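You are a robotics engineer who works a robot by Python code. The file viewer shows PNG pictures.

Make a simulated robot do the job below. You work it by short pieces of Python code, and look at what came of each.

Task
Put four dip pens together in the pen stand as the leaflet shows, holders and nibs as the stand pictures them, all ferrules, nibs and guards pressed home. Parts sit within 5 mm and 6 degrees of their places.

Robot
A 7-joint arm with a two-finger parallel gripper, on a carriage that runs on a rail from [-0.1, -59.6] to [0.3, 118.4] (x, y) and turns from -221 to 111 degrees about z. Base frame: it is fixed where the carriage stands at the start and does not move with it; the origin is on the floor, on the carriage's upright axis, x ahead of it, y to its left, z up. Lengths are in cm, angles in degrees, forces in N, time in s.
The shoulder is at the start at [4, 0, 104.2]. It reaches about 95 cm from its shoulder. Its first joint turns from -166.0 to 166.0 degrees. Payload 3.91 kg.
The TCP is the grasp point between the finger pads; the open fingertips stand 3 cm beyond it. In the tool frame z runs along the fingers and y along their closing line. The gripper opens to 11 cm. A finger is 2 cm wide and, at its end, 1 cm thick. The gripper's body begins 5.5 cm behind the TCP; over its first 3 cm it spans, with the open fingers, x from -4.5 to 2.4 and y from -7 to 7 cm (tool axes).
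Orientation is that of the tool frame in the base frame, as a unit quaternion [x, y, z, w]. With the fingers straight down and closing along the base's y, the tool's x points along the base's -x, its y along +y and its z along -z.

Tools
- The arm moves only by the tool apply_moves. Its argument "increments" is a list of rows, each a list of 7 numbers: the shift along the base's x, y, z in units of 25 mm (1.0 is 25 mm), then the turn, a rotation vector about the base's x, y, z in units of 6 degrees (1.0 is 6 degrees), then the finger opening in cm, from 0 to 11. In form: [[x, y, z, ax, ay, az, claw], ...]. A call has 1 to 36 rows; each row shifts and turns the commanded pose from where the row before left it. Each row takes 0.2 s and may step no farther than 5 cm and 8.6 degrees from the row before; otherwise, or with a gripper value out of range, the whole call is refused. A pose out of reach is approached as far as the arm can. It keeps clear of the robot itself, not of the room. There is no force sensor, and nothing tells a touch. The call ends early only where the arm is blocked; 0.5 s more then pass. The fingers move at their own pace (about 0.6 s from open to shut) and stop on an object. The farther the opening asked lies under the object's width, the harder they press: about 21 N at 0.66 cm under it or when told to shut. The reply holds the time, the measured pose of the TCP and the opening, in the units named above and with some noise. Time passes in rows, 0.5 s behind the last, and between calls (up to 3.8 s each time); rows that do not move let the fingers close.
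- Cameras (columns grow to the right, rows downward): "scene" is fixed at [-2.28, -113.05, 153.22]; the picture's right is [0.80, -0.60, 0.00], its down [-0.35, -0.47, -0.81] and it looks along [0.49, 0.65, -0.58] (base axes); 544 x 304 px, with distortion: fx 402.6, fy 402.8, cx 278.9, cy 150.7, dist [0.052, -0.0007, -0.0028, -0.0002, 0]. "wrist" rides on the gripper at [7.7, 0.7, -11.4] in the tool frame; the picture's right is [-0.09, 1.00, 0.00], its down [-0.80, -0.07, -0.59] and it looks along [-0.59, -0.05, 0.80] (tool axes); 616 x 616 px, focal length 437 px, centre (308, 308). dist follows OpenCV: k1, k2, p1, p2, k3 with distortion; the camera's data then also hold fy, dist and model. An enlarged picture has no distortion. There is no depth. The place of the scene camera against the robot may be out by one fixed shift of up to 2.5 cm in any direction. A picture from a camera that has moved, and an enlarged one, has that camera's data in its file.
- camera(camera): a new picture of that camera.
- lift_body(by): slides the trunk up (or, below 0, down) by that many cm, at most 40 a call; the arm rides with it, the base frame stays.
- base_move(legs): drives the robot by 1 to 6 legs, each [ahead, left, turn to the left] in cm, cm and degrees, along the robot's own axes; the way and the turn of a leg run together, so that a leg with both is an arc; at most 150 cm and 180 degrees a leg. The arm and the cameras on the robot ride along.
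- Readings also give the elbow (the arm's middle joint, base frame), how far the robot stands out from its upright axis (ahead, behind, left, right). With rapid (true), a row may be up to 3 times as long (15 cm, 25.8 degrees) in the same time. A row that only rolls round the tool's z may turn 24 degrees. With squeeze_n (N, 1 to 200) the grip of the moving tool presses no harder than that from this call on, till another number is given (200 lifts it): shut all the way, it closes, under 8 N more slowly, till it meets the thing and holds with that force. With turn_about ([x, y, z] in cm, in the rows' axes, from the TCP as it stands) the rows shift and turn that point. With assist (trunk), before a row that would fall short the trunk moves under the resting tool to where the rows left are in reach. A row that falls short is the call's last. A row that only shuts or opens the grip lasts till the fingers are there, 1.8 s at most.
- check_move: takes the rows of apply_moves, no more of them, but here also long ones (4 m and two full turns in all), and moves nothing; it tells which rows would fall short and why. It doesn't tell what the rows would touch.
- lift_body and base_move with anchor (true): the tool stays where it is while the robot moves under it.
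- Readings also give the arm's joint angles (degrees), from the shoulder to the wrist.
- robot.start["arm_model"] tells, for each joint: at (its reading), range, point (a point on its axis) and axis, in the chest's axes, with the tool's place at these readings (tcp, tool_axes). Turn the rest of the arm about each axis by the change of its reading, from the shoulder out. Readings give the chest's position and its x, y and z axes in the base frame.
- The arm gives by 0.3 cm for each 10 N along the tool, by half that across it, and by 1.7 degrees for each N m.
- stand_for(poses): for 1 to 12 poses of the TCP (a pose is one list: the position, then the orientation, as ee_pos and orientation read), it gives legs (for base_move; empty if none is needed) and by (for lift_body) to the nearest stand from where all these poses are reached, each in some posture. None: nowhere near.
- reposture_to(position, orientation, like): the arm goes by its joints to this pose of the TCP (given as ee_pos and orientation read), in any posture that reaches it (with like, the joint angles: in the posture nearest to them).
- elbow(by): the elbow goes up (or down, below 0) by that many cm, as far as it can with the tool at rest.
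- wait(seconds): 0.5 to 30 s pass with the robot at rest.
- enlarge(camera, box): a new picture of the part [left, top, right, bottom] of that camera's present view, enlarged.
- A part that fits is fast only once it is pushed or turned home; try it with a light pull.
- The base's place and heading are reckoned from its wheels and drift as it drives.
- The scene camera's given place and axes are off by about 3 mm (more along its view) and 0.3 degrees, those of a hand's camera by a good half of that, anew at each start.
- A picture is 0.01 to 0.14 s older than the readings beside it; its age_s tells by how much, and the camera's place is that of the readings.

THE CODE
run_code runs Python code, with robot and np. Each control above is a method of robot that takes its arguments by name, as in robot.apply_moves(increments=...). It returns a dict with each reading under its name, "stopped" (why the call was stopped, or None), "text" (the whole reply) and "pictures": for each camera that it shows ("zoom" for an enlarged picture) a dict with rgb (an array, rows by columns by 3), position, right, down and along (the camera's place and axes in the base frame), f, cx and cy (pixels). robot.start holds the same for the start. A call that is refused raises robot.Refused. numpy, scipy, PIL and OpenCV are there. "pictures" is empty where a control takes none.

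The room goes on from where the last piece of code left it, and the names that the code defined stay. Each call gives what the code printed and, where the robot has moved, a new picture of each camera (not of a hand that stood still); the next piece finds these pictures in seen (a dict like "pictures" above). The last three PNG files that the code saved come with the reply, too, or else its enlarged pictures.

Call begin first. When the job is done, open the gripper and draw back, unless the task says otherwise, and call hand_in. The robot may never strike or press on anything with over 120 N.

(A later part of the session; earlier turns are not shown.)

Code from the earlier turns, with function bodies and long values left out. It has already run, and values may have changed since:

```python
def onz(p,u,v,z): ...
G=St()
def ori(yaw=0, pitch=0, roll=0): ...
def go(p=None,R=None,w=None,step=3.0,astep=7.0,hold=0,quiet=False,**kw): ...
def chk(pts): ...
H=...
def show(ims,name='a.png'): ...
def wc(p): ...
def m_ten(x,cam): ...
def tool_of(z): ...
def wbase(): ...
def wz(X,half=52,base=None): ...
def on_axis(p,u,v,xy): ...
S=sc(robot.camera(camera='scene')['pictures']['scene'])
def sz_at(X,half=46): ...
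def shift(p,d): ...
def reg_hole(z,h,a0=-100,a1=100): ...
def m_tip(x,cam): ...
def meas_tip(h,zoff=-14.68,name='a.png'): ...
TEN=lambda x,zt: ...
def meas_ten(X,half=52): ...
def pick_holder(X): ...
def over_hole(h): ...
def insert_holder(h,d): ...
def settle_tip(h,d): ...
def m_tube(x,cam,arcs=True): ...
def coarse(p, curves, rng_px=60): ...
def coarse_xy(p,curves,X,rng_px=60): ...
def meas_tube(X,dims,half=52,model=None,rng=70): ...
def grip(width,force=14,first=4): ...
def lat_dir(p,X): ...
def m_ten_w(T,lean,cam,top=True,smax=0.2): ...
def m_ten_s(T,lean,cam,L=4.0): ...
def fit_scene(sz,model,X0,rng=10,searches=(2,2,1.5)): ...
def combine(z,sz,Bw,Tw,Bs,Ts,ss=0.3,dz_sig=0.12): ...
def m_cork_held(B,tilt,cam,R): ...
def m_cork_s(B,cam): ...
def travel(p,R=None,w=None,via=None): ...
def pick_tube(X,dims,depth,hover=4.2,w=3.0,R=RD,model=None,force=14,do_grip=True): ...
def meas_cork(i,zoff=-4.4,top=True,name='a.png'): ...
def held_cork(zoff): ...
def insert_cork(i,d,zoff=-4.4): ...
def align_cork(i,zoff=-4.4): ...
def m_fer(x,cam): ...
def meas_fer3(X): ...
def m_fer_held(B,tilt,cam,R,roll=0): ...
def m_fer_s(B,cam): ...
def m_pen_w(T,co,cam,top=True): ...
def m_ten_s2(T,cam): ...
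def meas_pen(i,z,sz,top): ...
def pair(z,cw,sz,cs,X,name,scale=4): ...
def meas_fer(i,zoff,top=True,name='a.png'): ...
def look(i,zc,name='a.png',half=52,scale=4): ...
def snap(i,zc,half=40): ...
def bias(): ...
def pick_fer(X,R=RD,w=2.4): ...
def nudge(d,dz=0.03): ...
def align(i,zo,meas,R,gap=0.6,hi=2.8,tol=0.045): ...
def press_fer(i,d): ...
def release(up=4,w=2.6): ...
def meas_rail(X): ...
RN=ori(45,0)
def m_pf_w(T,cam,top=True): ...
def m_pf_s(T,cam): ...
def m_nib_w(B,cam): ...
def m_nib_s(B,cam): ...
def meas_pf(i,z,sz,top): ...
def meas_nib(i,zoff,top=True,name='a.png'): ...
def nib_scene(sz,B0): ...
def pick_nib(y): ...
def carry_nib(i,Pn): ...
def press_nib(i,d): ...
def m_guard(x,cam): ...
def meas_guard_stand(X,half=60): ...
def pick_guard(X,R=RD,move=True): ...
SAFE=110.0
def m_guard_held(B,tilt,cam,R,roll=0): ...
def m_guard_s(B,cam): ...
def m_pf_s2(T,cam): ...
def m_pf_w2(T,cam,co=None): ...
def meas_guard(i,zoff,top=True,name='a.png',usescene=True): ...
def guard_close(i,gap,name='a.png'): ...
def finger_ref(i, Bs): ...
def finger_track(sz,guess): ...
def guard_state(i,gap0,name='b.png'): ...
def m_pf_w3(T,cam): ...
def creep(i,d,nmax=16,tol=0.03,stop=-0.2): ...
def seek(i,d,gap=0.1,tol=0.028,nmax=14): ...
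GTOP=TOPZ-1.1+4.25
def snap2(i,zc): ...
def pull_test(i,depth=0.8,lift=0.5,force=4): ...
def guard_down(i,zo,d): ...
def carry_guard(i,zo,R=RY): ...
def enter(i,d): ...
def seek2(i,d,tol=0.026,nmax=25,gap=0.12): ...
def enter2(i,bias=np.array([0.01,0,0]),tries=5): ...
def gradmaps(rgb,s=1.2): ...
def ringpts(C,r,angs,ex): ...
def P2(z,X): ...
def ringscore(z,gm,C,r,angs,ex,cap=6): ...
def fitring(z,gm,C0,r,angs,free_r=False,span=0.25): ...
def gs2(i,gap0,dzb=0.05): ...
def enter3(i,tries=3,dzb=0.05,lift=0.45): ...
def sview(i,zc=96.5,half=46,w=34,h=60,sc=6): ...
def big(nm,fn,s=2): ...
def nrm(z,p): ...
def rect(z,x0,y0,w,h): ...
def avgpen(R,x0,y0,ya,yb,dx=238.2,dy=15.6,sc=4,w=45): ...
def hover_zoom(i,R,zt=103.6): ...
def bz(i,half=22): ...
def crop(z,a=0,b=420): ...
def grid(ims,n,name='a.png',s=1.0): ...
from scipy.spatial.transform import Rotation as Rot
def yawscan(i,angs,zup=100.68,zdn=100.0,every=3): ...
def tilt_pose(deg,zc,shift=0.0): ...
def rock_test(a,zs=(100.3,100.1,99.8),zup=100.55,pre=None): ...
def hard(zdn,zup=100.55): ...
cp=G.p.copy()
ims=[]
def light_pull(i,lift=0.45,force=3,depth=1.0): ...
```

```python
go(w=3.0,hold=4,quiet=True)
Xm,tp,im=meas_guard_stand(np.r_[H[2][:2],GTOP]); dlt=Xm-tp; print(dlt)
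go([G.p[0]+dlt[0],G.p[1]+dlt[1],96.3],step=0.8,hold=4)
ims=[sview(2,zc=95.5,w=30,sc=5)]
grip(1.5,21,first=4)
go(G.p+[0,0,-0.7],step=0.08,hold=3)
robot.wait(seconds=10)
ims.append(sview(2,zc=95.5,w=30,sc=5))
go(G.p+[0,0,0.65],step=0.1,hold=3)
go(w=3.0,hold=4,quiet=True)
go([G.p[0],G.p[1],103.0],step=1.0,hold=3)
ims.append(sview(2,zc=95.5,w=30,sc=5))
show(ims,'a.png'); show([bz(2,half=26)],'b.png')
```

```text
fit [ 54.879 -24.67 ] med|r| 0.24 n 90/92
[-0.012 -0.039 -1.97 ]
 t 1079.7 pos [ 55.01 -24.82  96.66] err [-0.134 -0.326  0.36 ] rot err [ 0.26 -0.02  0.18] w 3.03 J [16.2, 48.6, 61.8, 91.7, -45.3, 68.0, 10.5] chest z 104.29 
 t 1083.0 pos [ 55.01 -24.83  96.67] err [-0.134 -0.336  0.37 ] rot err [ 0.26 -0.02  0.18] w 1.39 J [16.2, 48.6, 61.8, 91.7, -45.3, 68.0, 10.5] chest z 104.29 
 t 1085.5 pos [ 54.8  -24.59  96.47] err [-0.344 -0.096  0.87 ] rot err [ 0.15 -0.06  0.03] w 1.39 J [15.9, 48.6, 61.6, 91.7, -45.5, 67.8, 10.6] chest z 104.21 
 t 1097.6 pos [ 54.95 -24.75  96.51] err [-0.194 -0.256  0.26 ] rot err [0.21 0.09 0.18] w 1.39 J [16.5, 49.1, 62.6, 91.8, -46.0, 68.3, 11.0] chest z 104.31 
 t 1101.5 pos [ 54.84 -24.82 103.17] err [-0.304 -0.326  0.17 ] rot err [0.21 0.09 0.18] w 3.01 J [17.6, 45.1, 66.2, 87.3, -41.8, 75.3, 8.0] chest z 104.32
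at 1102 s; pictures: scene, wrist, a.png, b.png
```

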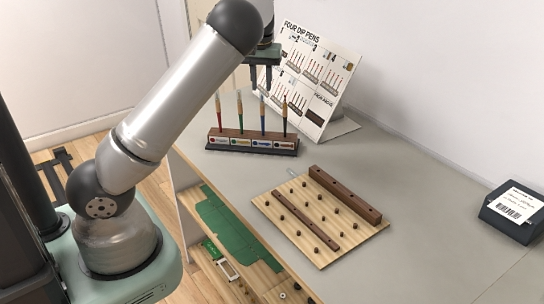

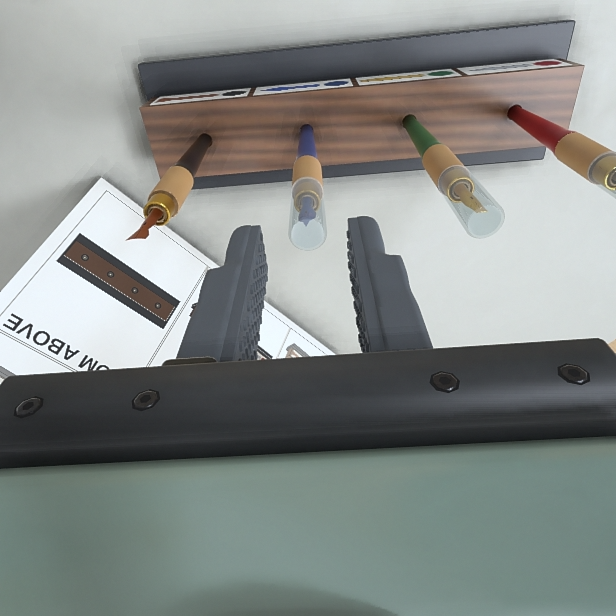

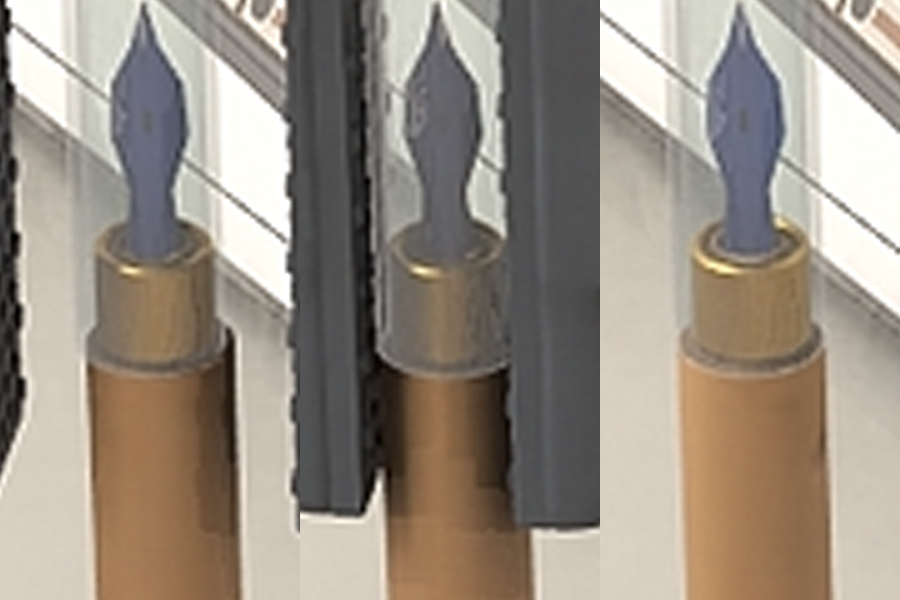

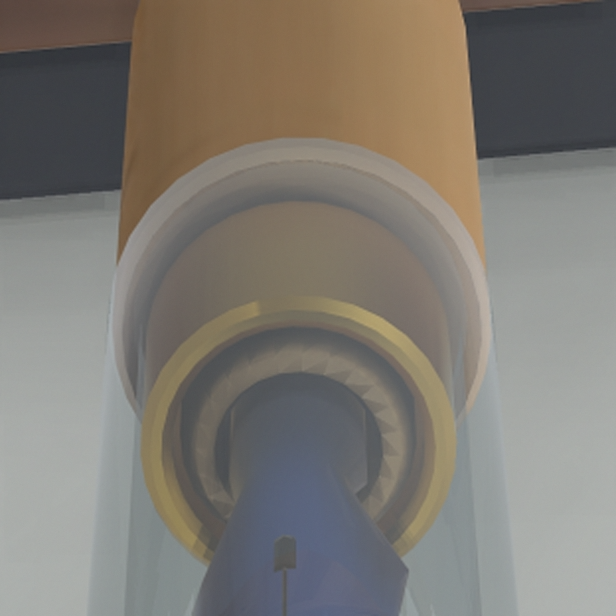

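```python
show(light_pull(2),'a.png')
```

```text
fit [ 55.012 -24.511] med|r| 0.40 n 92/92
 t 1107.1 pos [ 54.74 -24.48 101.16] err [-0.376 -0.071  0.136] rot err [0.21 0.09 0.18] w 1.39 J [17.0, 46.0, 64.9, 88.8, -42.7, 73.0, 8.9] chest z 104.32 
 t 1109.0 pos [ 54.96 -24.66 101.55] err [-0.156 -0.251  0.076] rot err [0.21 0.09 0.18] w 1.39 J [17.2, 45.7, 65.0, 88.6, -42.5, 73.3, 8.6] chest z 104.32 
 t 1110.9 pos [ 55.   -24.65 101.19] err [-0.116 -0.241  0.166] rot err [0.21 0.09 0.18] w 1.39 J [17.0, 45.9, 64.7, 88.8, -42.7, 73.0, 8.8] chest z 104.32
at 1111 s; pictures: scene, wrist, a.png
```

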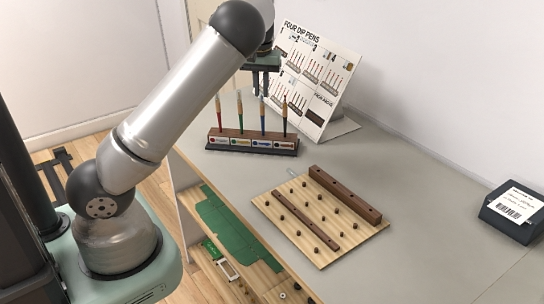

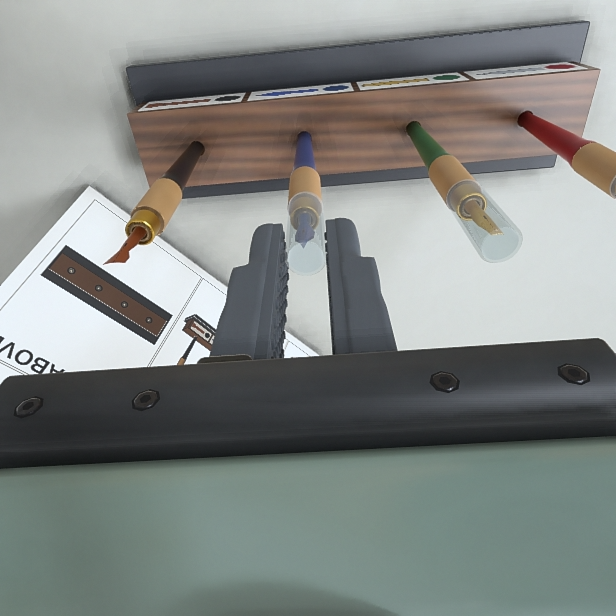

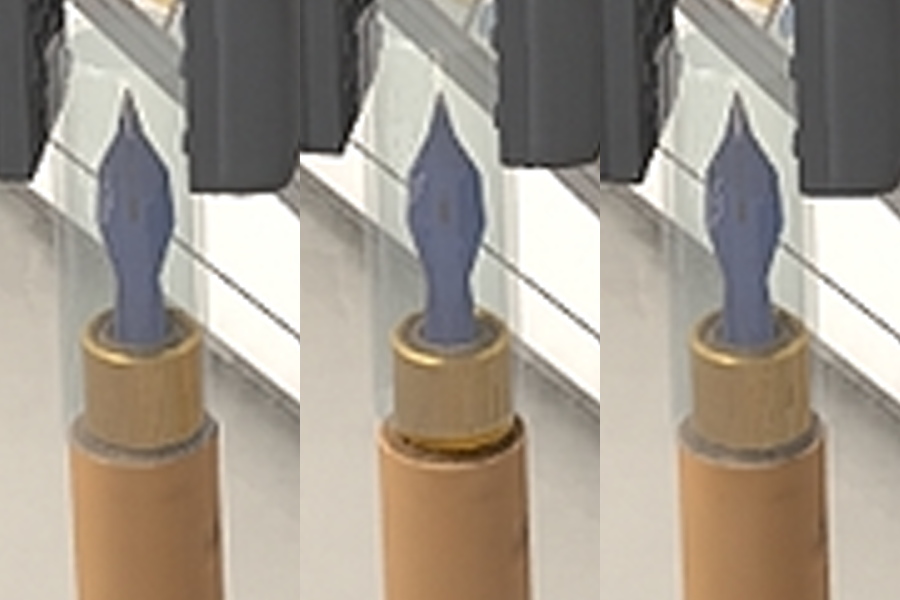

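```python
go(w=3.0,hold=4,quiet=True)
go([G.p[0],G.p[1],104],step=1.0,quiet=True)
R90=ori(90)
print(chk([([55,-24.5,SAFE],RN),([53.5,-43,SAFE],R90),([53.5,-43,90],R90),([53.5,-41,83],R90)]))
travel([53.7,-42.5,SAFE],R90,3.0)
```

```text
every row is in reach
None
 t 1116.0 pos [ 53.54 -42.47 110.1 ] err [-0.16  0.03  0.1 ] rot err [-0.16  0.16 -0.16] w 2.98 J [48.3, 43.9, 85.2, 93.2, -44.0, 84.5, -49.4] chest z 104.28
at 1116 s; pictures: scene, wrist
```

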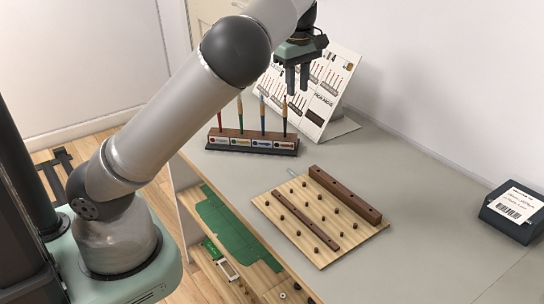

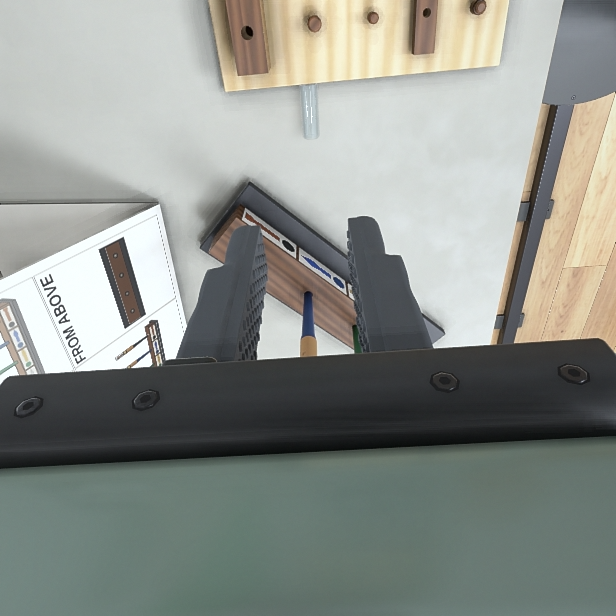

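```python
go([53.7,-42.5,89.5],hold=4)
X4=np.array([53.5,-41.2,80.6])
z=wz(X4,half=62); zs=sz_at(X4,half=22)
show([z,zs],'a.png')
```

```text
t 1118.3 pos [ 53.51 -42.81  89.66] err [-0.19 -0.31  0.16] rot err [-0.16  0.   -0.24] w 2.98 J [43.4, 56.3, 69.5, 107.1, -60.3, 63.9, -39.4] chest z 104.36
at 1118 s; pictures: scene, wrist, a.png
```

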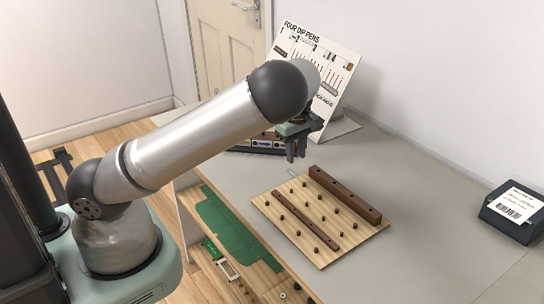

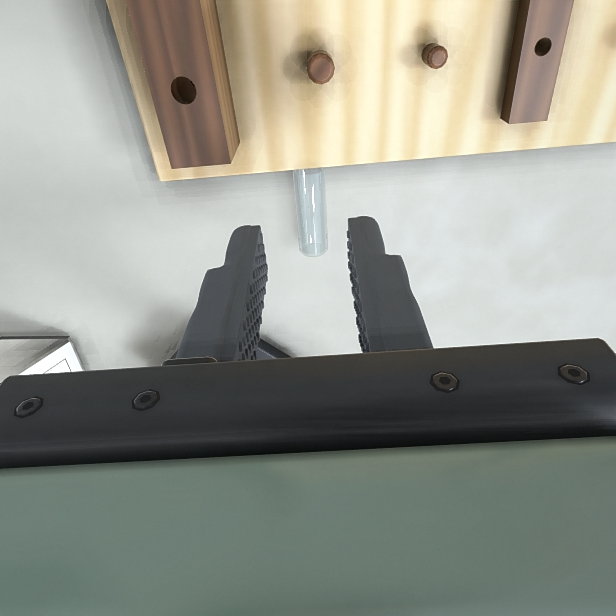

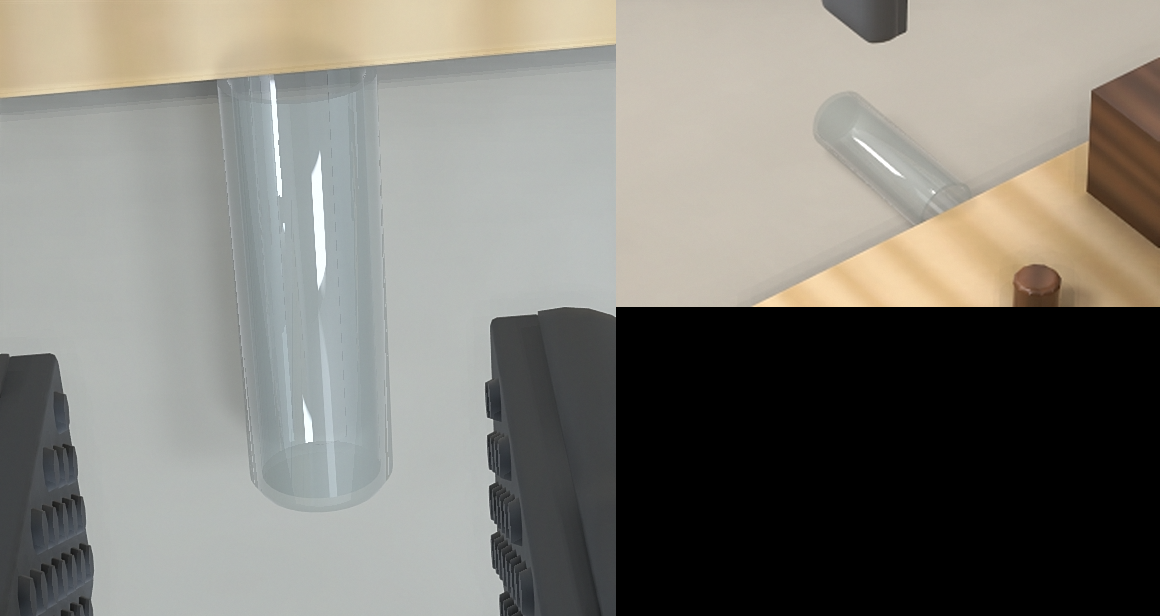

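```python
za_=79.83+0.755
A=onz(z,298,75,za_); B_=onz(z,321.5,478,za_); E=onz(z,321,470,za_)
print(A,B_,np.degrees(np.arctan2(*(B_-A)[[1,0]])), 'tool',tool_of(z))
print('parcel', onz(S,480,217,79.83), onz(S,530,247,79.83), 'table front', onz(S,300,287,79.83), onz(S,325,303,79.83))
P=np.array([50,-86,80.6])
def tilt_ori(yaw,t):  # tool z leans by t toward tool +x side (t>0: camera on the upper side)
    return ori(yaw)*Rot.from_euler('y',t,degrees=True)
for yaw in [0,30,60,90,-30,-60,-90]:
    Ra=tilt_ori(yaw,45); Rb=tilt_ori(yaw,-45)
    print(yaw, np.round(Ra.apply([0,0,1]),2), np.round(Ra.apply([1,0,0]),2), end=' ')
    chk([([53.7,-42.5,95],R90),([50,-86,92],ori(yaw)),(P-2.5*Ra.apply([0,0,1]),Ra),(P+[0,0,8],Ra),(P+[0,0,8],ori(yaw)),(P+[0,0,8],Rb),(P+[0,0,2.5]-2.5*Rb.apply([0,0,1]),Rb)])
```

```text
[ 53.319 -43.596  80.585] [ 53.459 -39.269  80.585] 88.1417283278702 tool (array([ 53.541, -42.776,  89.635]), Rotation.from_matrix(array([[-0.003, -1.   , -0.002],
                            [-1.   ,  0.003, -0.003],
                            [ 0.003,  0.002, -1.   ]])))
parcel [ 80.587 -83.3    79.83 ] [ 80.67  -95.416  79.83 ] table front [ 31.156 -72.117  79.83 ] [ 32.843 -78.146  79.83 ]
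0 [-0.71  0.   -0.71] [-0.71  0.    0.71] every row is in reach
30 [-0.61 -0.35 -0.71] [-0.61 -0.35  0.71] every row is in reach
60 [-0.35 -0.61 -0.71] [-0.35 -0.61  0.71] every row is in reach
90 [-0.   -0.71 -0.71] [-0.   -0.71  0.71] every row is in reach
-30 [-0.61  0.35 -0.71] [-0.61  0.35  0.71] would fall short: row 3, 4 (row 3: joint 6 at its end (1 is at the shoulder); short by 1.8 cm and 8.0 degrees; another posture of the arm reaches the last pose; with assist the robot looks for a place from which the rows are in reach)
-60 [-0.35  0.61 -0.71] [-0.35  0.61  0.71] would fall short: row 3, 4 (row 3: joint 6 at its end (1 is at the shoulder); short by 1.5 cm and 7.0 degrees; another posture of the arm reaches the last pose; with assist the robot looks for a place from which the rows are in reach)
-90 [-0.    0.71 -0.71] [-0.    0.71  0.71] every row is in reach
at 1118 s; pictures: scene, wrist
```

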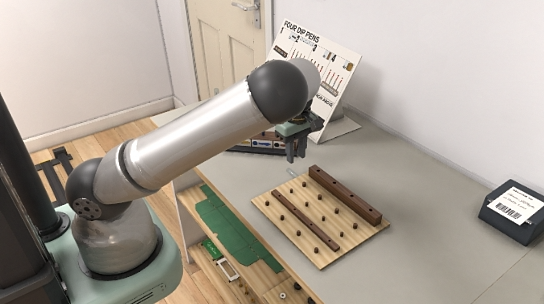

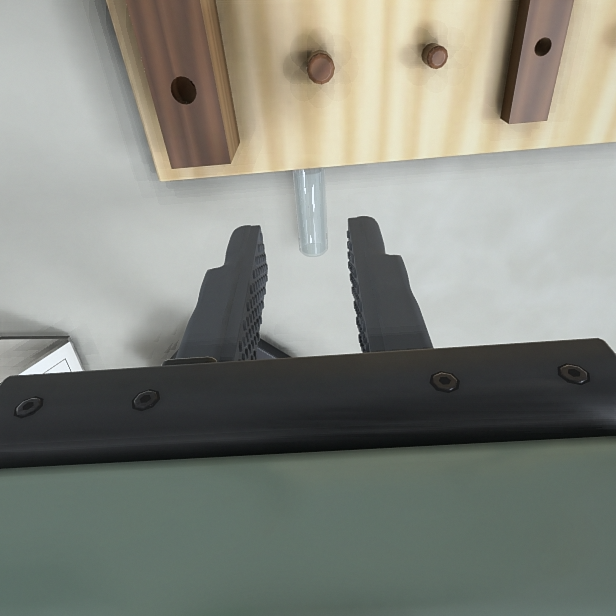

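```python
C4=np.array([53.405,-40.9,za_]); R88=ori(88.1)
def actual(n=1):
    z=wz(C4,half=62); return tool_of(z)[0],z
def servo(tgt,R=None,w=None,n=3,tol=0.08,step=1.0):
    for k in range(n):
        zz=robot.camera(camera='wrist'); 
        a=np.array(G.last['ee_pos'])
        d=np.asarray(tgt)-a
        if np.abs(d).max()<tol: break
        go(G.p+d*(1.0 if k==0 else 0.7),R=R,w=w,step=step,hold=4,quiet=True)
    return np.array(G.last['ee_pos'])
go([C4[0]+0.17,C4[1]+0.25,84.5],R=R88,step=1.5,hold=4)
tp,z=actual(); print(tp)
go(G.p+[C4[0]-tp[0],C4[1]-tp[1],83.1-tp[2]],step=0.4,hold=4)
tp,z=actual(); print(tp)
show([z,sz_at(C4,half=22)],'a.png')
```

```text
t 1120.0 pos [ 53.38 -40.88  84.61] err [-0.195 -0.23   0.11 ] rot err [0.   0.16 0.12] w 2.98 J [38.5, 60.0, 64.6, 107.4, -64.8, 59.9, -33.2] chest z 104.33 
[ 53.446 -40.609  84.706]
 t 1121.9 pos [ 53.33 -41.15  83.14] err [-0.204 -0.209  0.246] rot err [0.   0.16 0.12] w 2.98 J [38.3, 60.9, 63.0, 107.7, -66.1, 58.5, -32.9] chest z 104.33 
[ 53.41  -41.063  83.056]
at 1122 s; pictures: scene, wrist, a.png
```

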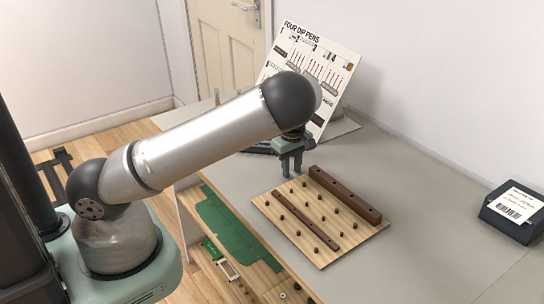

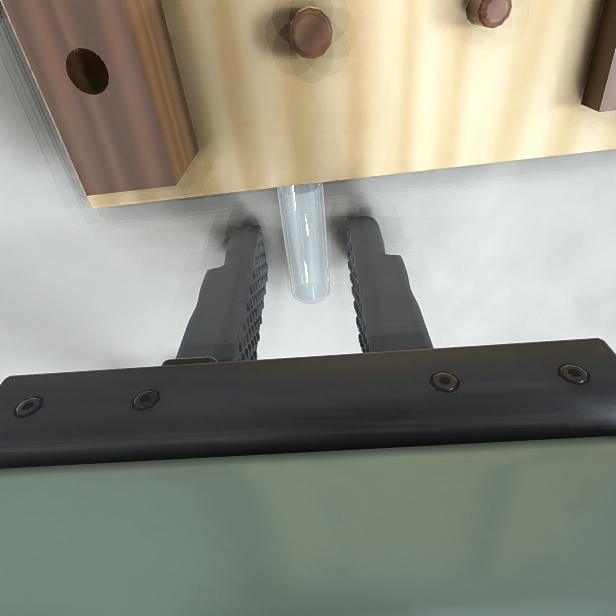

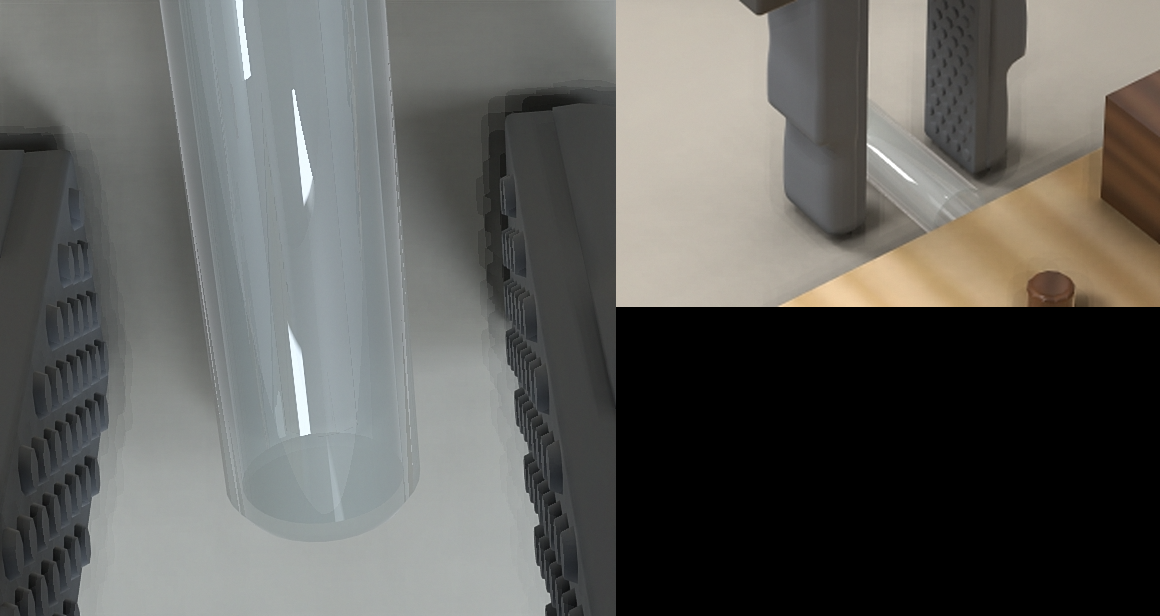

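```python
grip(1.5,12,first=4)
ZG4=tool_of(wz(C4,half=62))[0][2]; print(ZG4)
go(G.p+[0,0.15,0.3],step=0.15,quiet=True)
go(G.p+[0,0,5],step=1.0,hold=2)
```

```text
t 1125.2 pos [ 53.33 -41.15  83.15] err [-0.204 -0.209  0.256] rot err [0.   0.16 0.12] w 1.36 J [38.3, 60.9, 63.0, 107.7, -66.1, 58.5, -32.9] chest z 104.33 
83.06551200856224
 t 1127.6 pos [ 53.33 -41.12  88.24] err [-0.204 -0.329  0.046] rot err [0.   0.16 0.12] w 1.36 J [40.5, 56.7, 67.8, 107.3, -60.9, 62.5, -35.5] chest z 104.27
at 1128 s; pictures: scene, wrist, 2273_zoom.png
```

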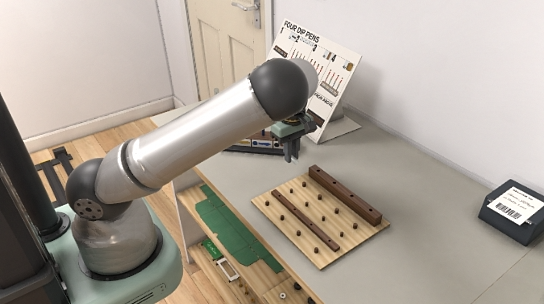

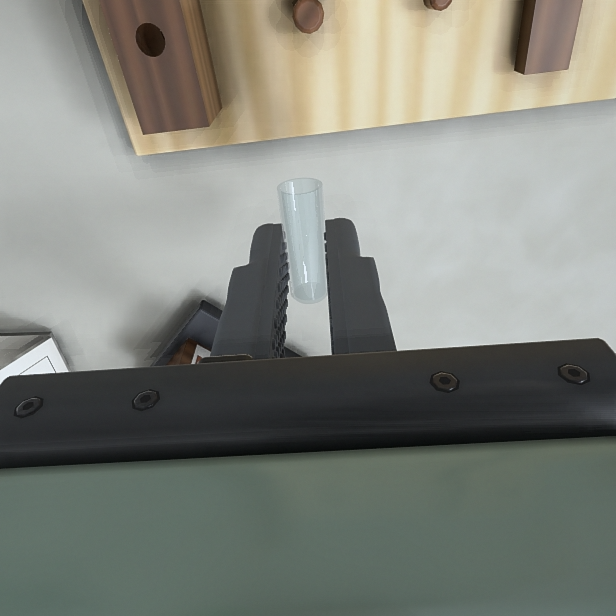

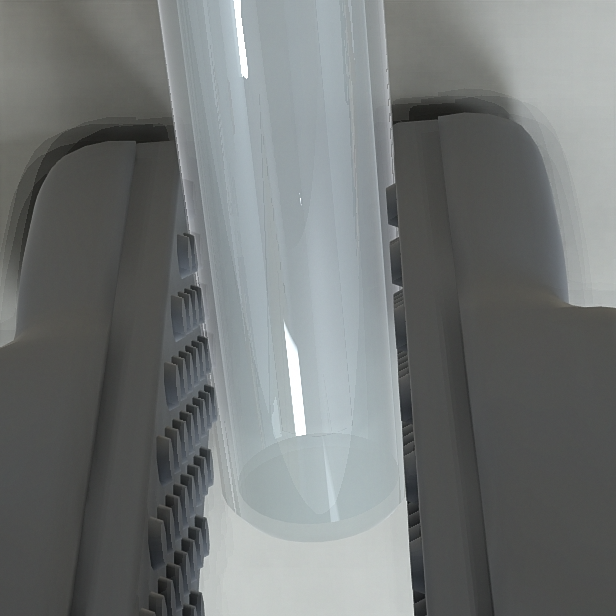

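```python
R60=ori(60)
go(G.p+[0,0,4],quiet=True)
go([48.2,-88.8,92],R=R60,step=3.0,hold=1)
go([48.2,-88.8,84.2],step=1.5,hold=4)
L4=np.array([48.0,-89.0,za_])
z=wz(L4,half=80); tp=tool_of(z)[0]; print(tp)
show([z,sz_at(L4,half=30)],'a.png')
```

```text
t 1132.4 pos [ 48.06 -89.01  92.26] err [-0.14 -0.21  0.26] rot err [-0.13  0.45 -0.1 ] w 1.36 J [78.3, 61.8, 64.9, 79.1, -56.4, 74.2, -70.5] chest z 104.25 
 t 1134.5 pos [ 48.19 -88.9   84.32] err [-0.01 -0.1   0.12] rot err [-0.07  0.36 -0.1 ] w 1.36 J [77.1, 67.5, 60.6, 80.8, -60.9, 67.6, -68.3] chest z 104.24 
[ 48.051 -88.796  84.482]
at 1135 s; pictures: scene, wrist, a.png
```

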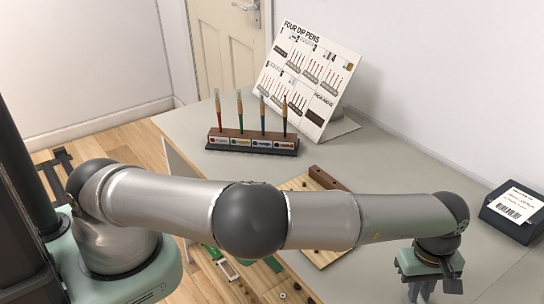

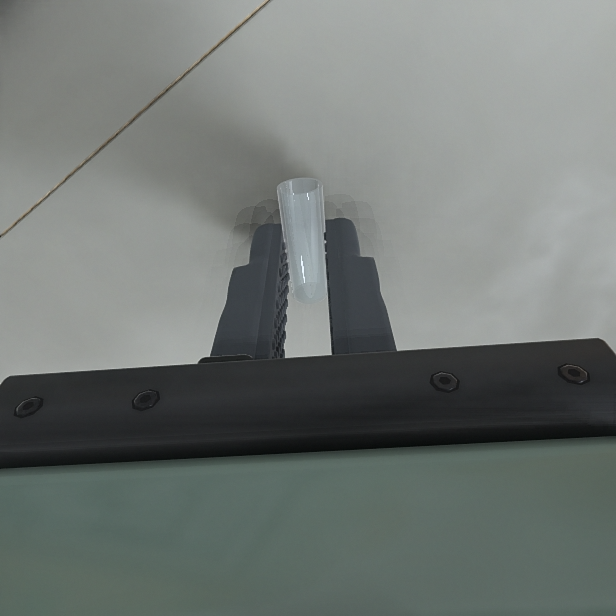

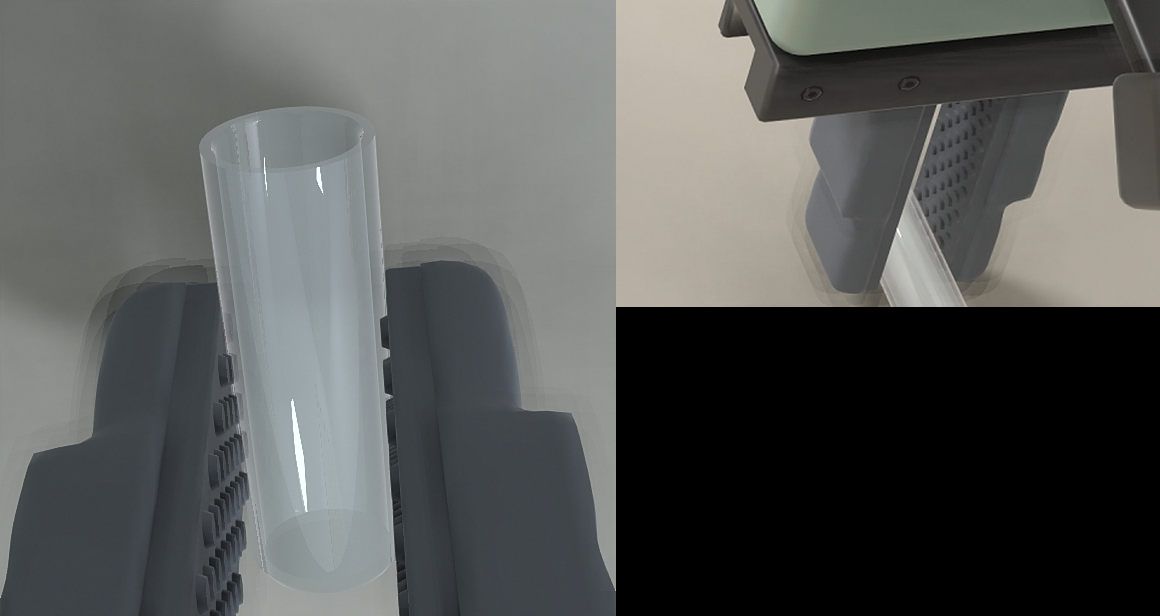

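```python
go(G.p+[0,0,83.25-84.42],step=0.4,hold=4)
tp=tool_of(wz(L4,half=80))[0]; print(tp)
zt=(tp[2]+G.last['ee_pos'][2])/2
go(G.p+[0,0,83.0-zt],step=0.08,hold=4)
go(w=1.9,hold=4,quiet=True)
go(w=2.6,hold=4)
z=wz(L4,half=80); tp=tool_of(z)[0]; print(tp)
show([z],'a.png')
```

```text
t 1136.0 pos [ 48.07 -88.96  83.27] err [-0.13 -0.16  0.24] rot err [-0.07  0.36 -0.1 ] w 1.36 J [77.2, 69.0, 60.9, 80.8, -62.5, 67.3, -67.7] chest z 104.3 
[ 48.02  -88.914  83.252]
 t 1137.7 pos [ 48.04 -88.98  83.34] err [-0.16  -0.18   0.571] rot err [-0.21  0.14  0.  ] w 1.36 J [77.3, 69.0, 60.8, 81.0, -62.6, 66.9, -67.5] chest z 104.3 
 t 1140.5 pos [ 48.16 -88.93  83.07] err [-0.04  -0.13   0.301] rot err [-0.1  -0.06  0.  ] w 2.57 J [77.3, 69.1, 60.7, 81.0, -62.6, 66.7, -67.5] chest z 104.3 
[ 48.048 -88.713  82.906]
at 1141 s; pictures: scene, wrist, a.png
```

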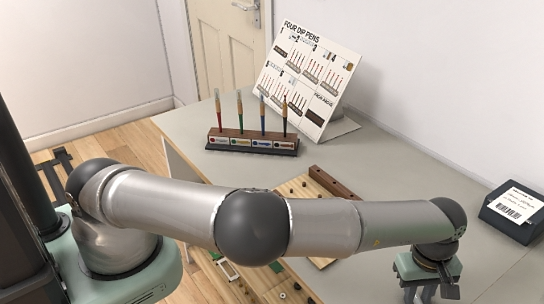

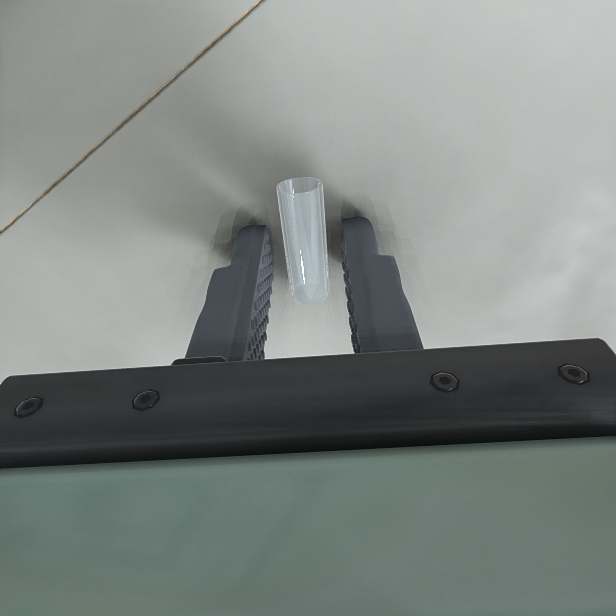

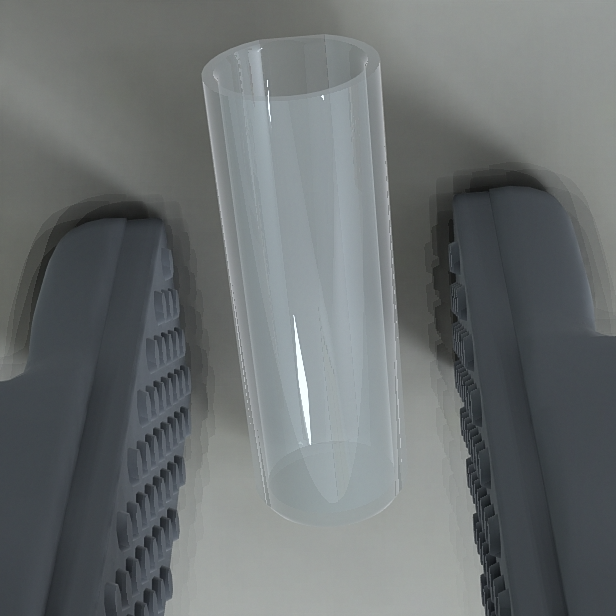

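```python
Op=onz(z,292,66,80.55); Cl=onz(z,333,483,80.55); print(Op,Cl,np.linalg.norm(Op-Cl),np.degrees(np.arctan2(*(Cl-Op)[[1,0]])))
go(G.p+[0,0,3],step=1.0,quiet=True)
go([45,-95,105],hold=3)
```

```text
[ 46.713 -90.925  80.55 ] [ 48.86  -87.236  80.55 ] 4.268952509925652 59.7981795262166
 t 1143.6 pos [ 44.8  -95.33 105.2 ] err [-0.2  -0.33  0.2 ] rot err [-0.1  -0.06  0.  ] w 2.6 J [80.3, 56.9, 69.7, 63.1, -51.9, 89.3, -83.5] chest z 104.23
at 1144 s; pictures: scene, wrist
```

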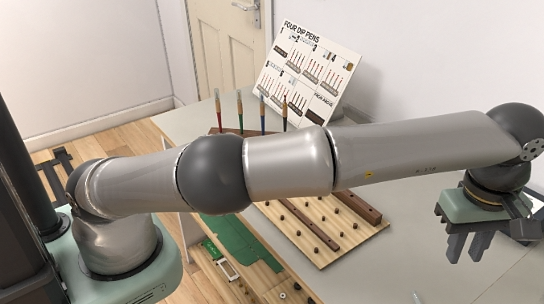

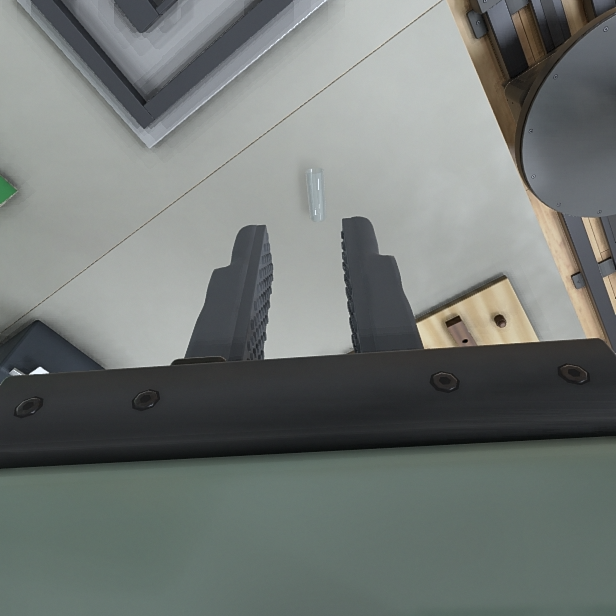

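```python
u4=(Op-Cl)/np.linalg.norm(Op-Cl); Ra=tilt_ori(59.8,45)
TC=np.r_[(Cl-0.11*u4)[:2],82.80]; print(TC, Ra.apply([0,0,1]))
OFF=np.array([0.16,0.15,-0.22])
go([TC[0],TC[1],98],quiet=True)
go([TC[0],TC[1],92],R=Ra,w=3.0,hold=1)
go(TC+OFF+[0,0,2.0],step=1.5,hold=4)
Cg=Cl+1.3*u4
z=wz(Cg,half=70); tp=tool_of(z)[0]; print(tp-TC)
show([z],'a.png')
```

```text
[ 48.916 -87.141  82.8  ] [-0.356 -0.611 -0.707]
 t 1146.7 pos [ 48.86 -87.44  92.26] err [-0.056 -0.299  0.26 ] rot err [0.08 0.07 0.  ] w 3.0 J [57.0, 55.9, 46.3, 85.5, -82.1, 86.5, -46.9] chest z 104.33 
 t 1148.5 pos [ 48.94 -86.97  84.74] err [-0.136  0.021  0.16 ] rot err [ 0.22  0.03 -0.01] w 3.0 J [55.0, 62.3, 42.8, 85.5, -85.6, 83.1, -41.4] chest z 104.23 
[-0.156  0.136  1.945]
at 1149 s; pictures: scene, wrist, a.png
```

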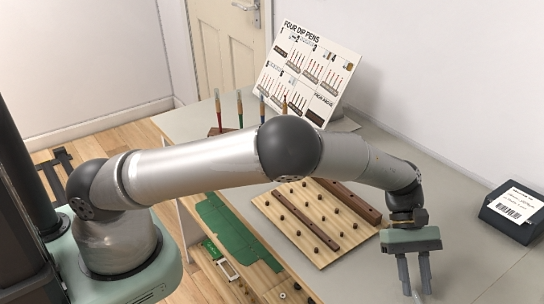

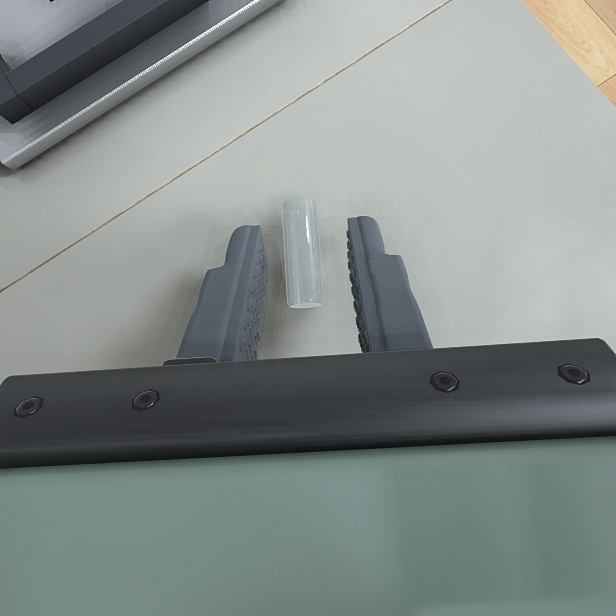

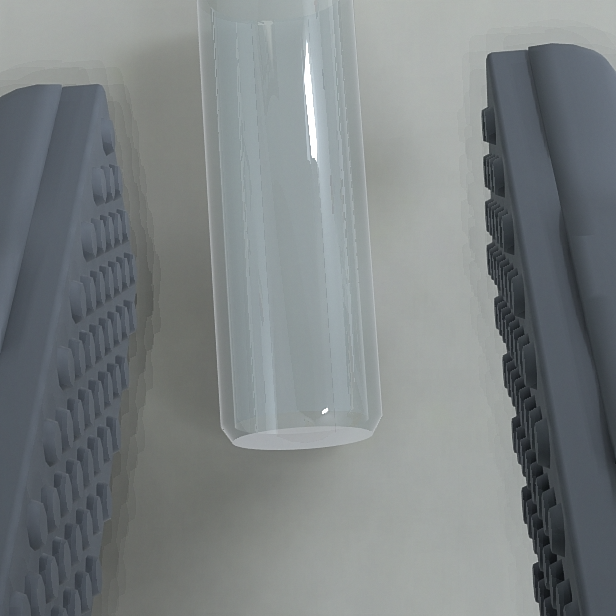

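```python
Cl2=onz(z,302,438,80.55); A2=onz(z,276,10,80.55); print(Cl2,A2,np.degrees(np.arctan2(*(Cl2-A2)[[1,0]])))
TC=np.r_[(Cl2-0.11*u4)[:2],82.80]
go(G.p+(TC-tp)+[0,0,0.3],step=0.5,hold=4)
z=wz(Cg,half=70); tp=tool_of(z)[0]; print(tp-TC)
zt=(tp[2]+G.last['ee_pos'][2])/2
go(G.p+[0,0,82.76-zt],step=0.1,hold=4)
z=wz(Cg,half=70); tp=tool_of(z)[0]; print(tp-TC)
show([z,sz_at(Cg,half=30)],'a.png')
```

```text
[ 48.86  -87.321  80.55 ] [ 46.737 -90.94   80.55 ] 59.5980760200643
 t 1150.2 pos [ 49.08 -87.32  83.09] err [-0.151 -0.108  0.155] rot err [ 0.22  0.03 -0.01] w 3.0 J [54.3, 64.1, 41.6, 84.3, -86.2, 82.3, -40.9] chest z 104.23 
[ 0.258 -0.023  0.324]
 t 1151.9 pos [ 49.04 -87.47  82.86] err [-0.191 -0.258  0.271] rot err [ 0.13 -0.02  0.02] w 2.94 J [54.1, 64.4, 41.4, 84.2, -86.4, 82.0, -40.7] chest z 104.23 
[ 0.219 -0.115  0.056]
at 1152 s; pictures: scene, wrist, a.png
```

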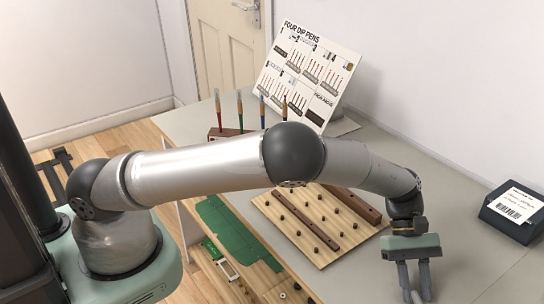

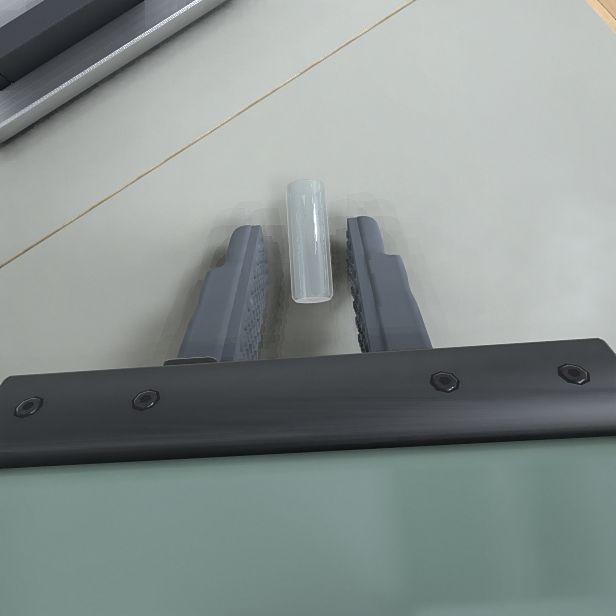

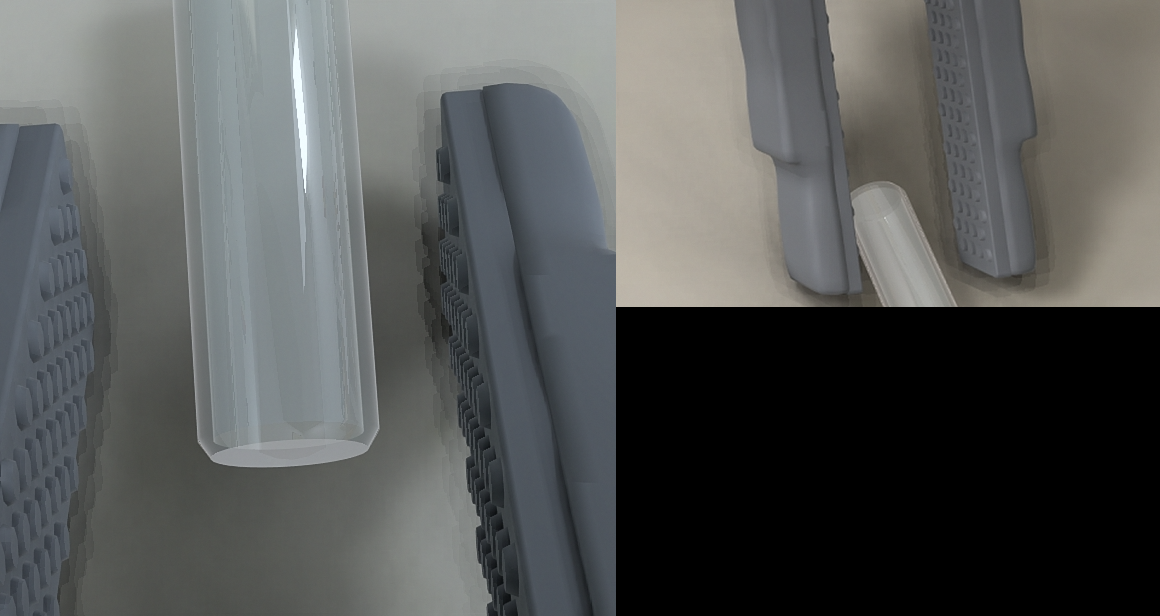

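```python
go(G.p+[-0.17,0.10,-0.05],step=0.1,hold=4)
grip(1.5,14,first=4)
z1=wz(Cg,half=70); tp4,Rt4=tool_of(z1); print(tp4-TC)
go(G.p+[0,0,3],step=0.5,hold=3)
z2=wz(Cg+[0,0,3],half=70)
show([z1,z2],'a.png')
```

```text
t 1153.4 pos [ 48.96 -87.3   82.79] err [-0.101 -0.188  0.251] rot err [-0.13  0.    0.13] w 2.92 J [54.1, 64.2, 41.3, 84.6, -86.5, 82.0, -40.4] chest z 104.24 
 t 1156.5 pos [ 48.84 -87.17  82.78] err [-0.221 -0.058  0.241] rot err [-0.11  0.09 -0.07] w 1.39 J [54.1, 64.1, 41.2, 84.7, -86.3, 82.0, -40.3] chest z 104.24 
[-0.006  0.144  0.039]
 t 1158.4 pos [ 48.85 -87.29  85.57] err [-0.211 -0.178  0.031] rot err [-0.15 -0.06 -0.01] w 1.39 J [55.2, 61.5, 42.9, 85.4, -85.1, 83.3, -42.1] chest z 104.27
at 1158 s; pictures: scene, wrist, a.png
```

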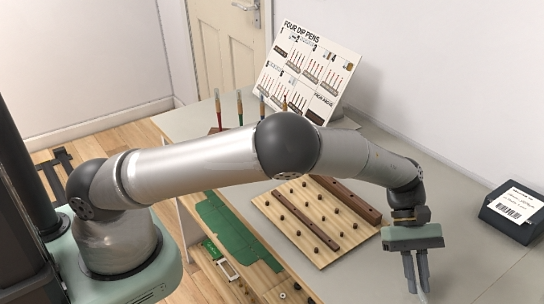

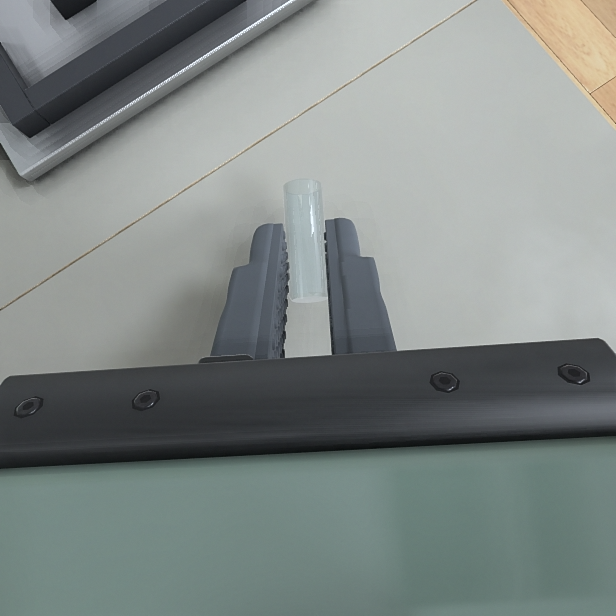

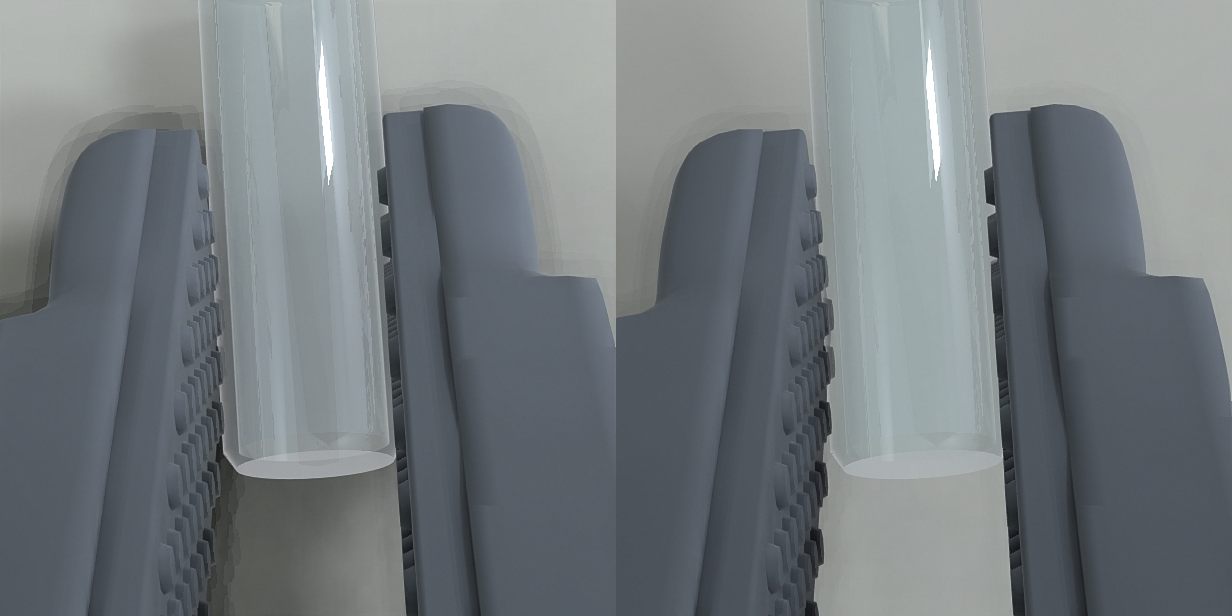

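```python
Cl3=onz(z1,316,464,80.56); Ot=Rt4.inv().apply(Cl3+4.25*u4-tp4); Ct=Rt4.inv().apply(Cl3-tp4); print(Ot,Ct)
Rb=tilt_ori(0,-45); print(Rb.apply(Ot-Ct))
PL=np.array([53.0,-83.0,79.83]); TP=PL-Rb.apply(Ot); print(TP)
chk([([49,-87,94],Ra),([50,-84,94],ori(30)),([TP[0],TP[1],94],Rb),(TP,Rb)])
go([49,-87,94],quiet=True)
go([50,-84,94],R=ori(30),astep=6,quiet=True)
go([TP[0],TP[1],94],R=Rb,astep=6,hold=1)
go(TP+OFF+[0,0,2.0],step=1.5,hold=4)
z=wz(PL+[0,0,4],half=75); tp=tool_of(z)[0]; print(tp-TP)
show([z,sz_at(PL+[0,0,3],half=46)],'a.png')
```

```text
[1.491 0.014 4.717] [-1.513  0.016  1.711]
[ 0.002 -0.002 -4.25 ]
[ 50.719 -83.014  84.22 ]
every row is in reach
 t 1163.9 pos [ 50.55 -83.18  94.11] err [-0.169 -0.166  0.11 ] rot err [ 0.21 -0.13  0.09] w 1.39 J [96.3, 55.2, 67.0, 109.5, -54.0, 15.4, -7.6] chest z 104.32 
 t 1165.9 pos [ 50.8  -83.08  86.28] err [-0.079 -0.216  0.28 ] rot err [0.17 0.08 0.19] w 1.38 J [88.4, 57.3, 53.4, 109.3, -57.3, 4.3, -5.9] chest z 104.32 
[ 0.075 -0.071  2.061]
at 1166 s; pictures: scene, wrist, a.png
```

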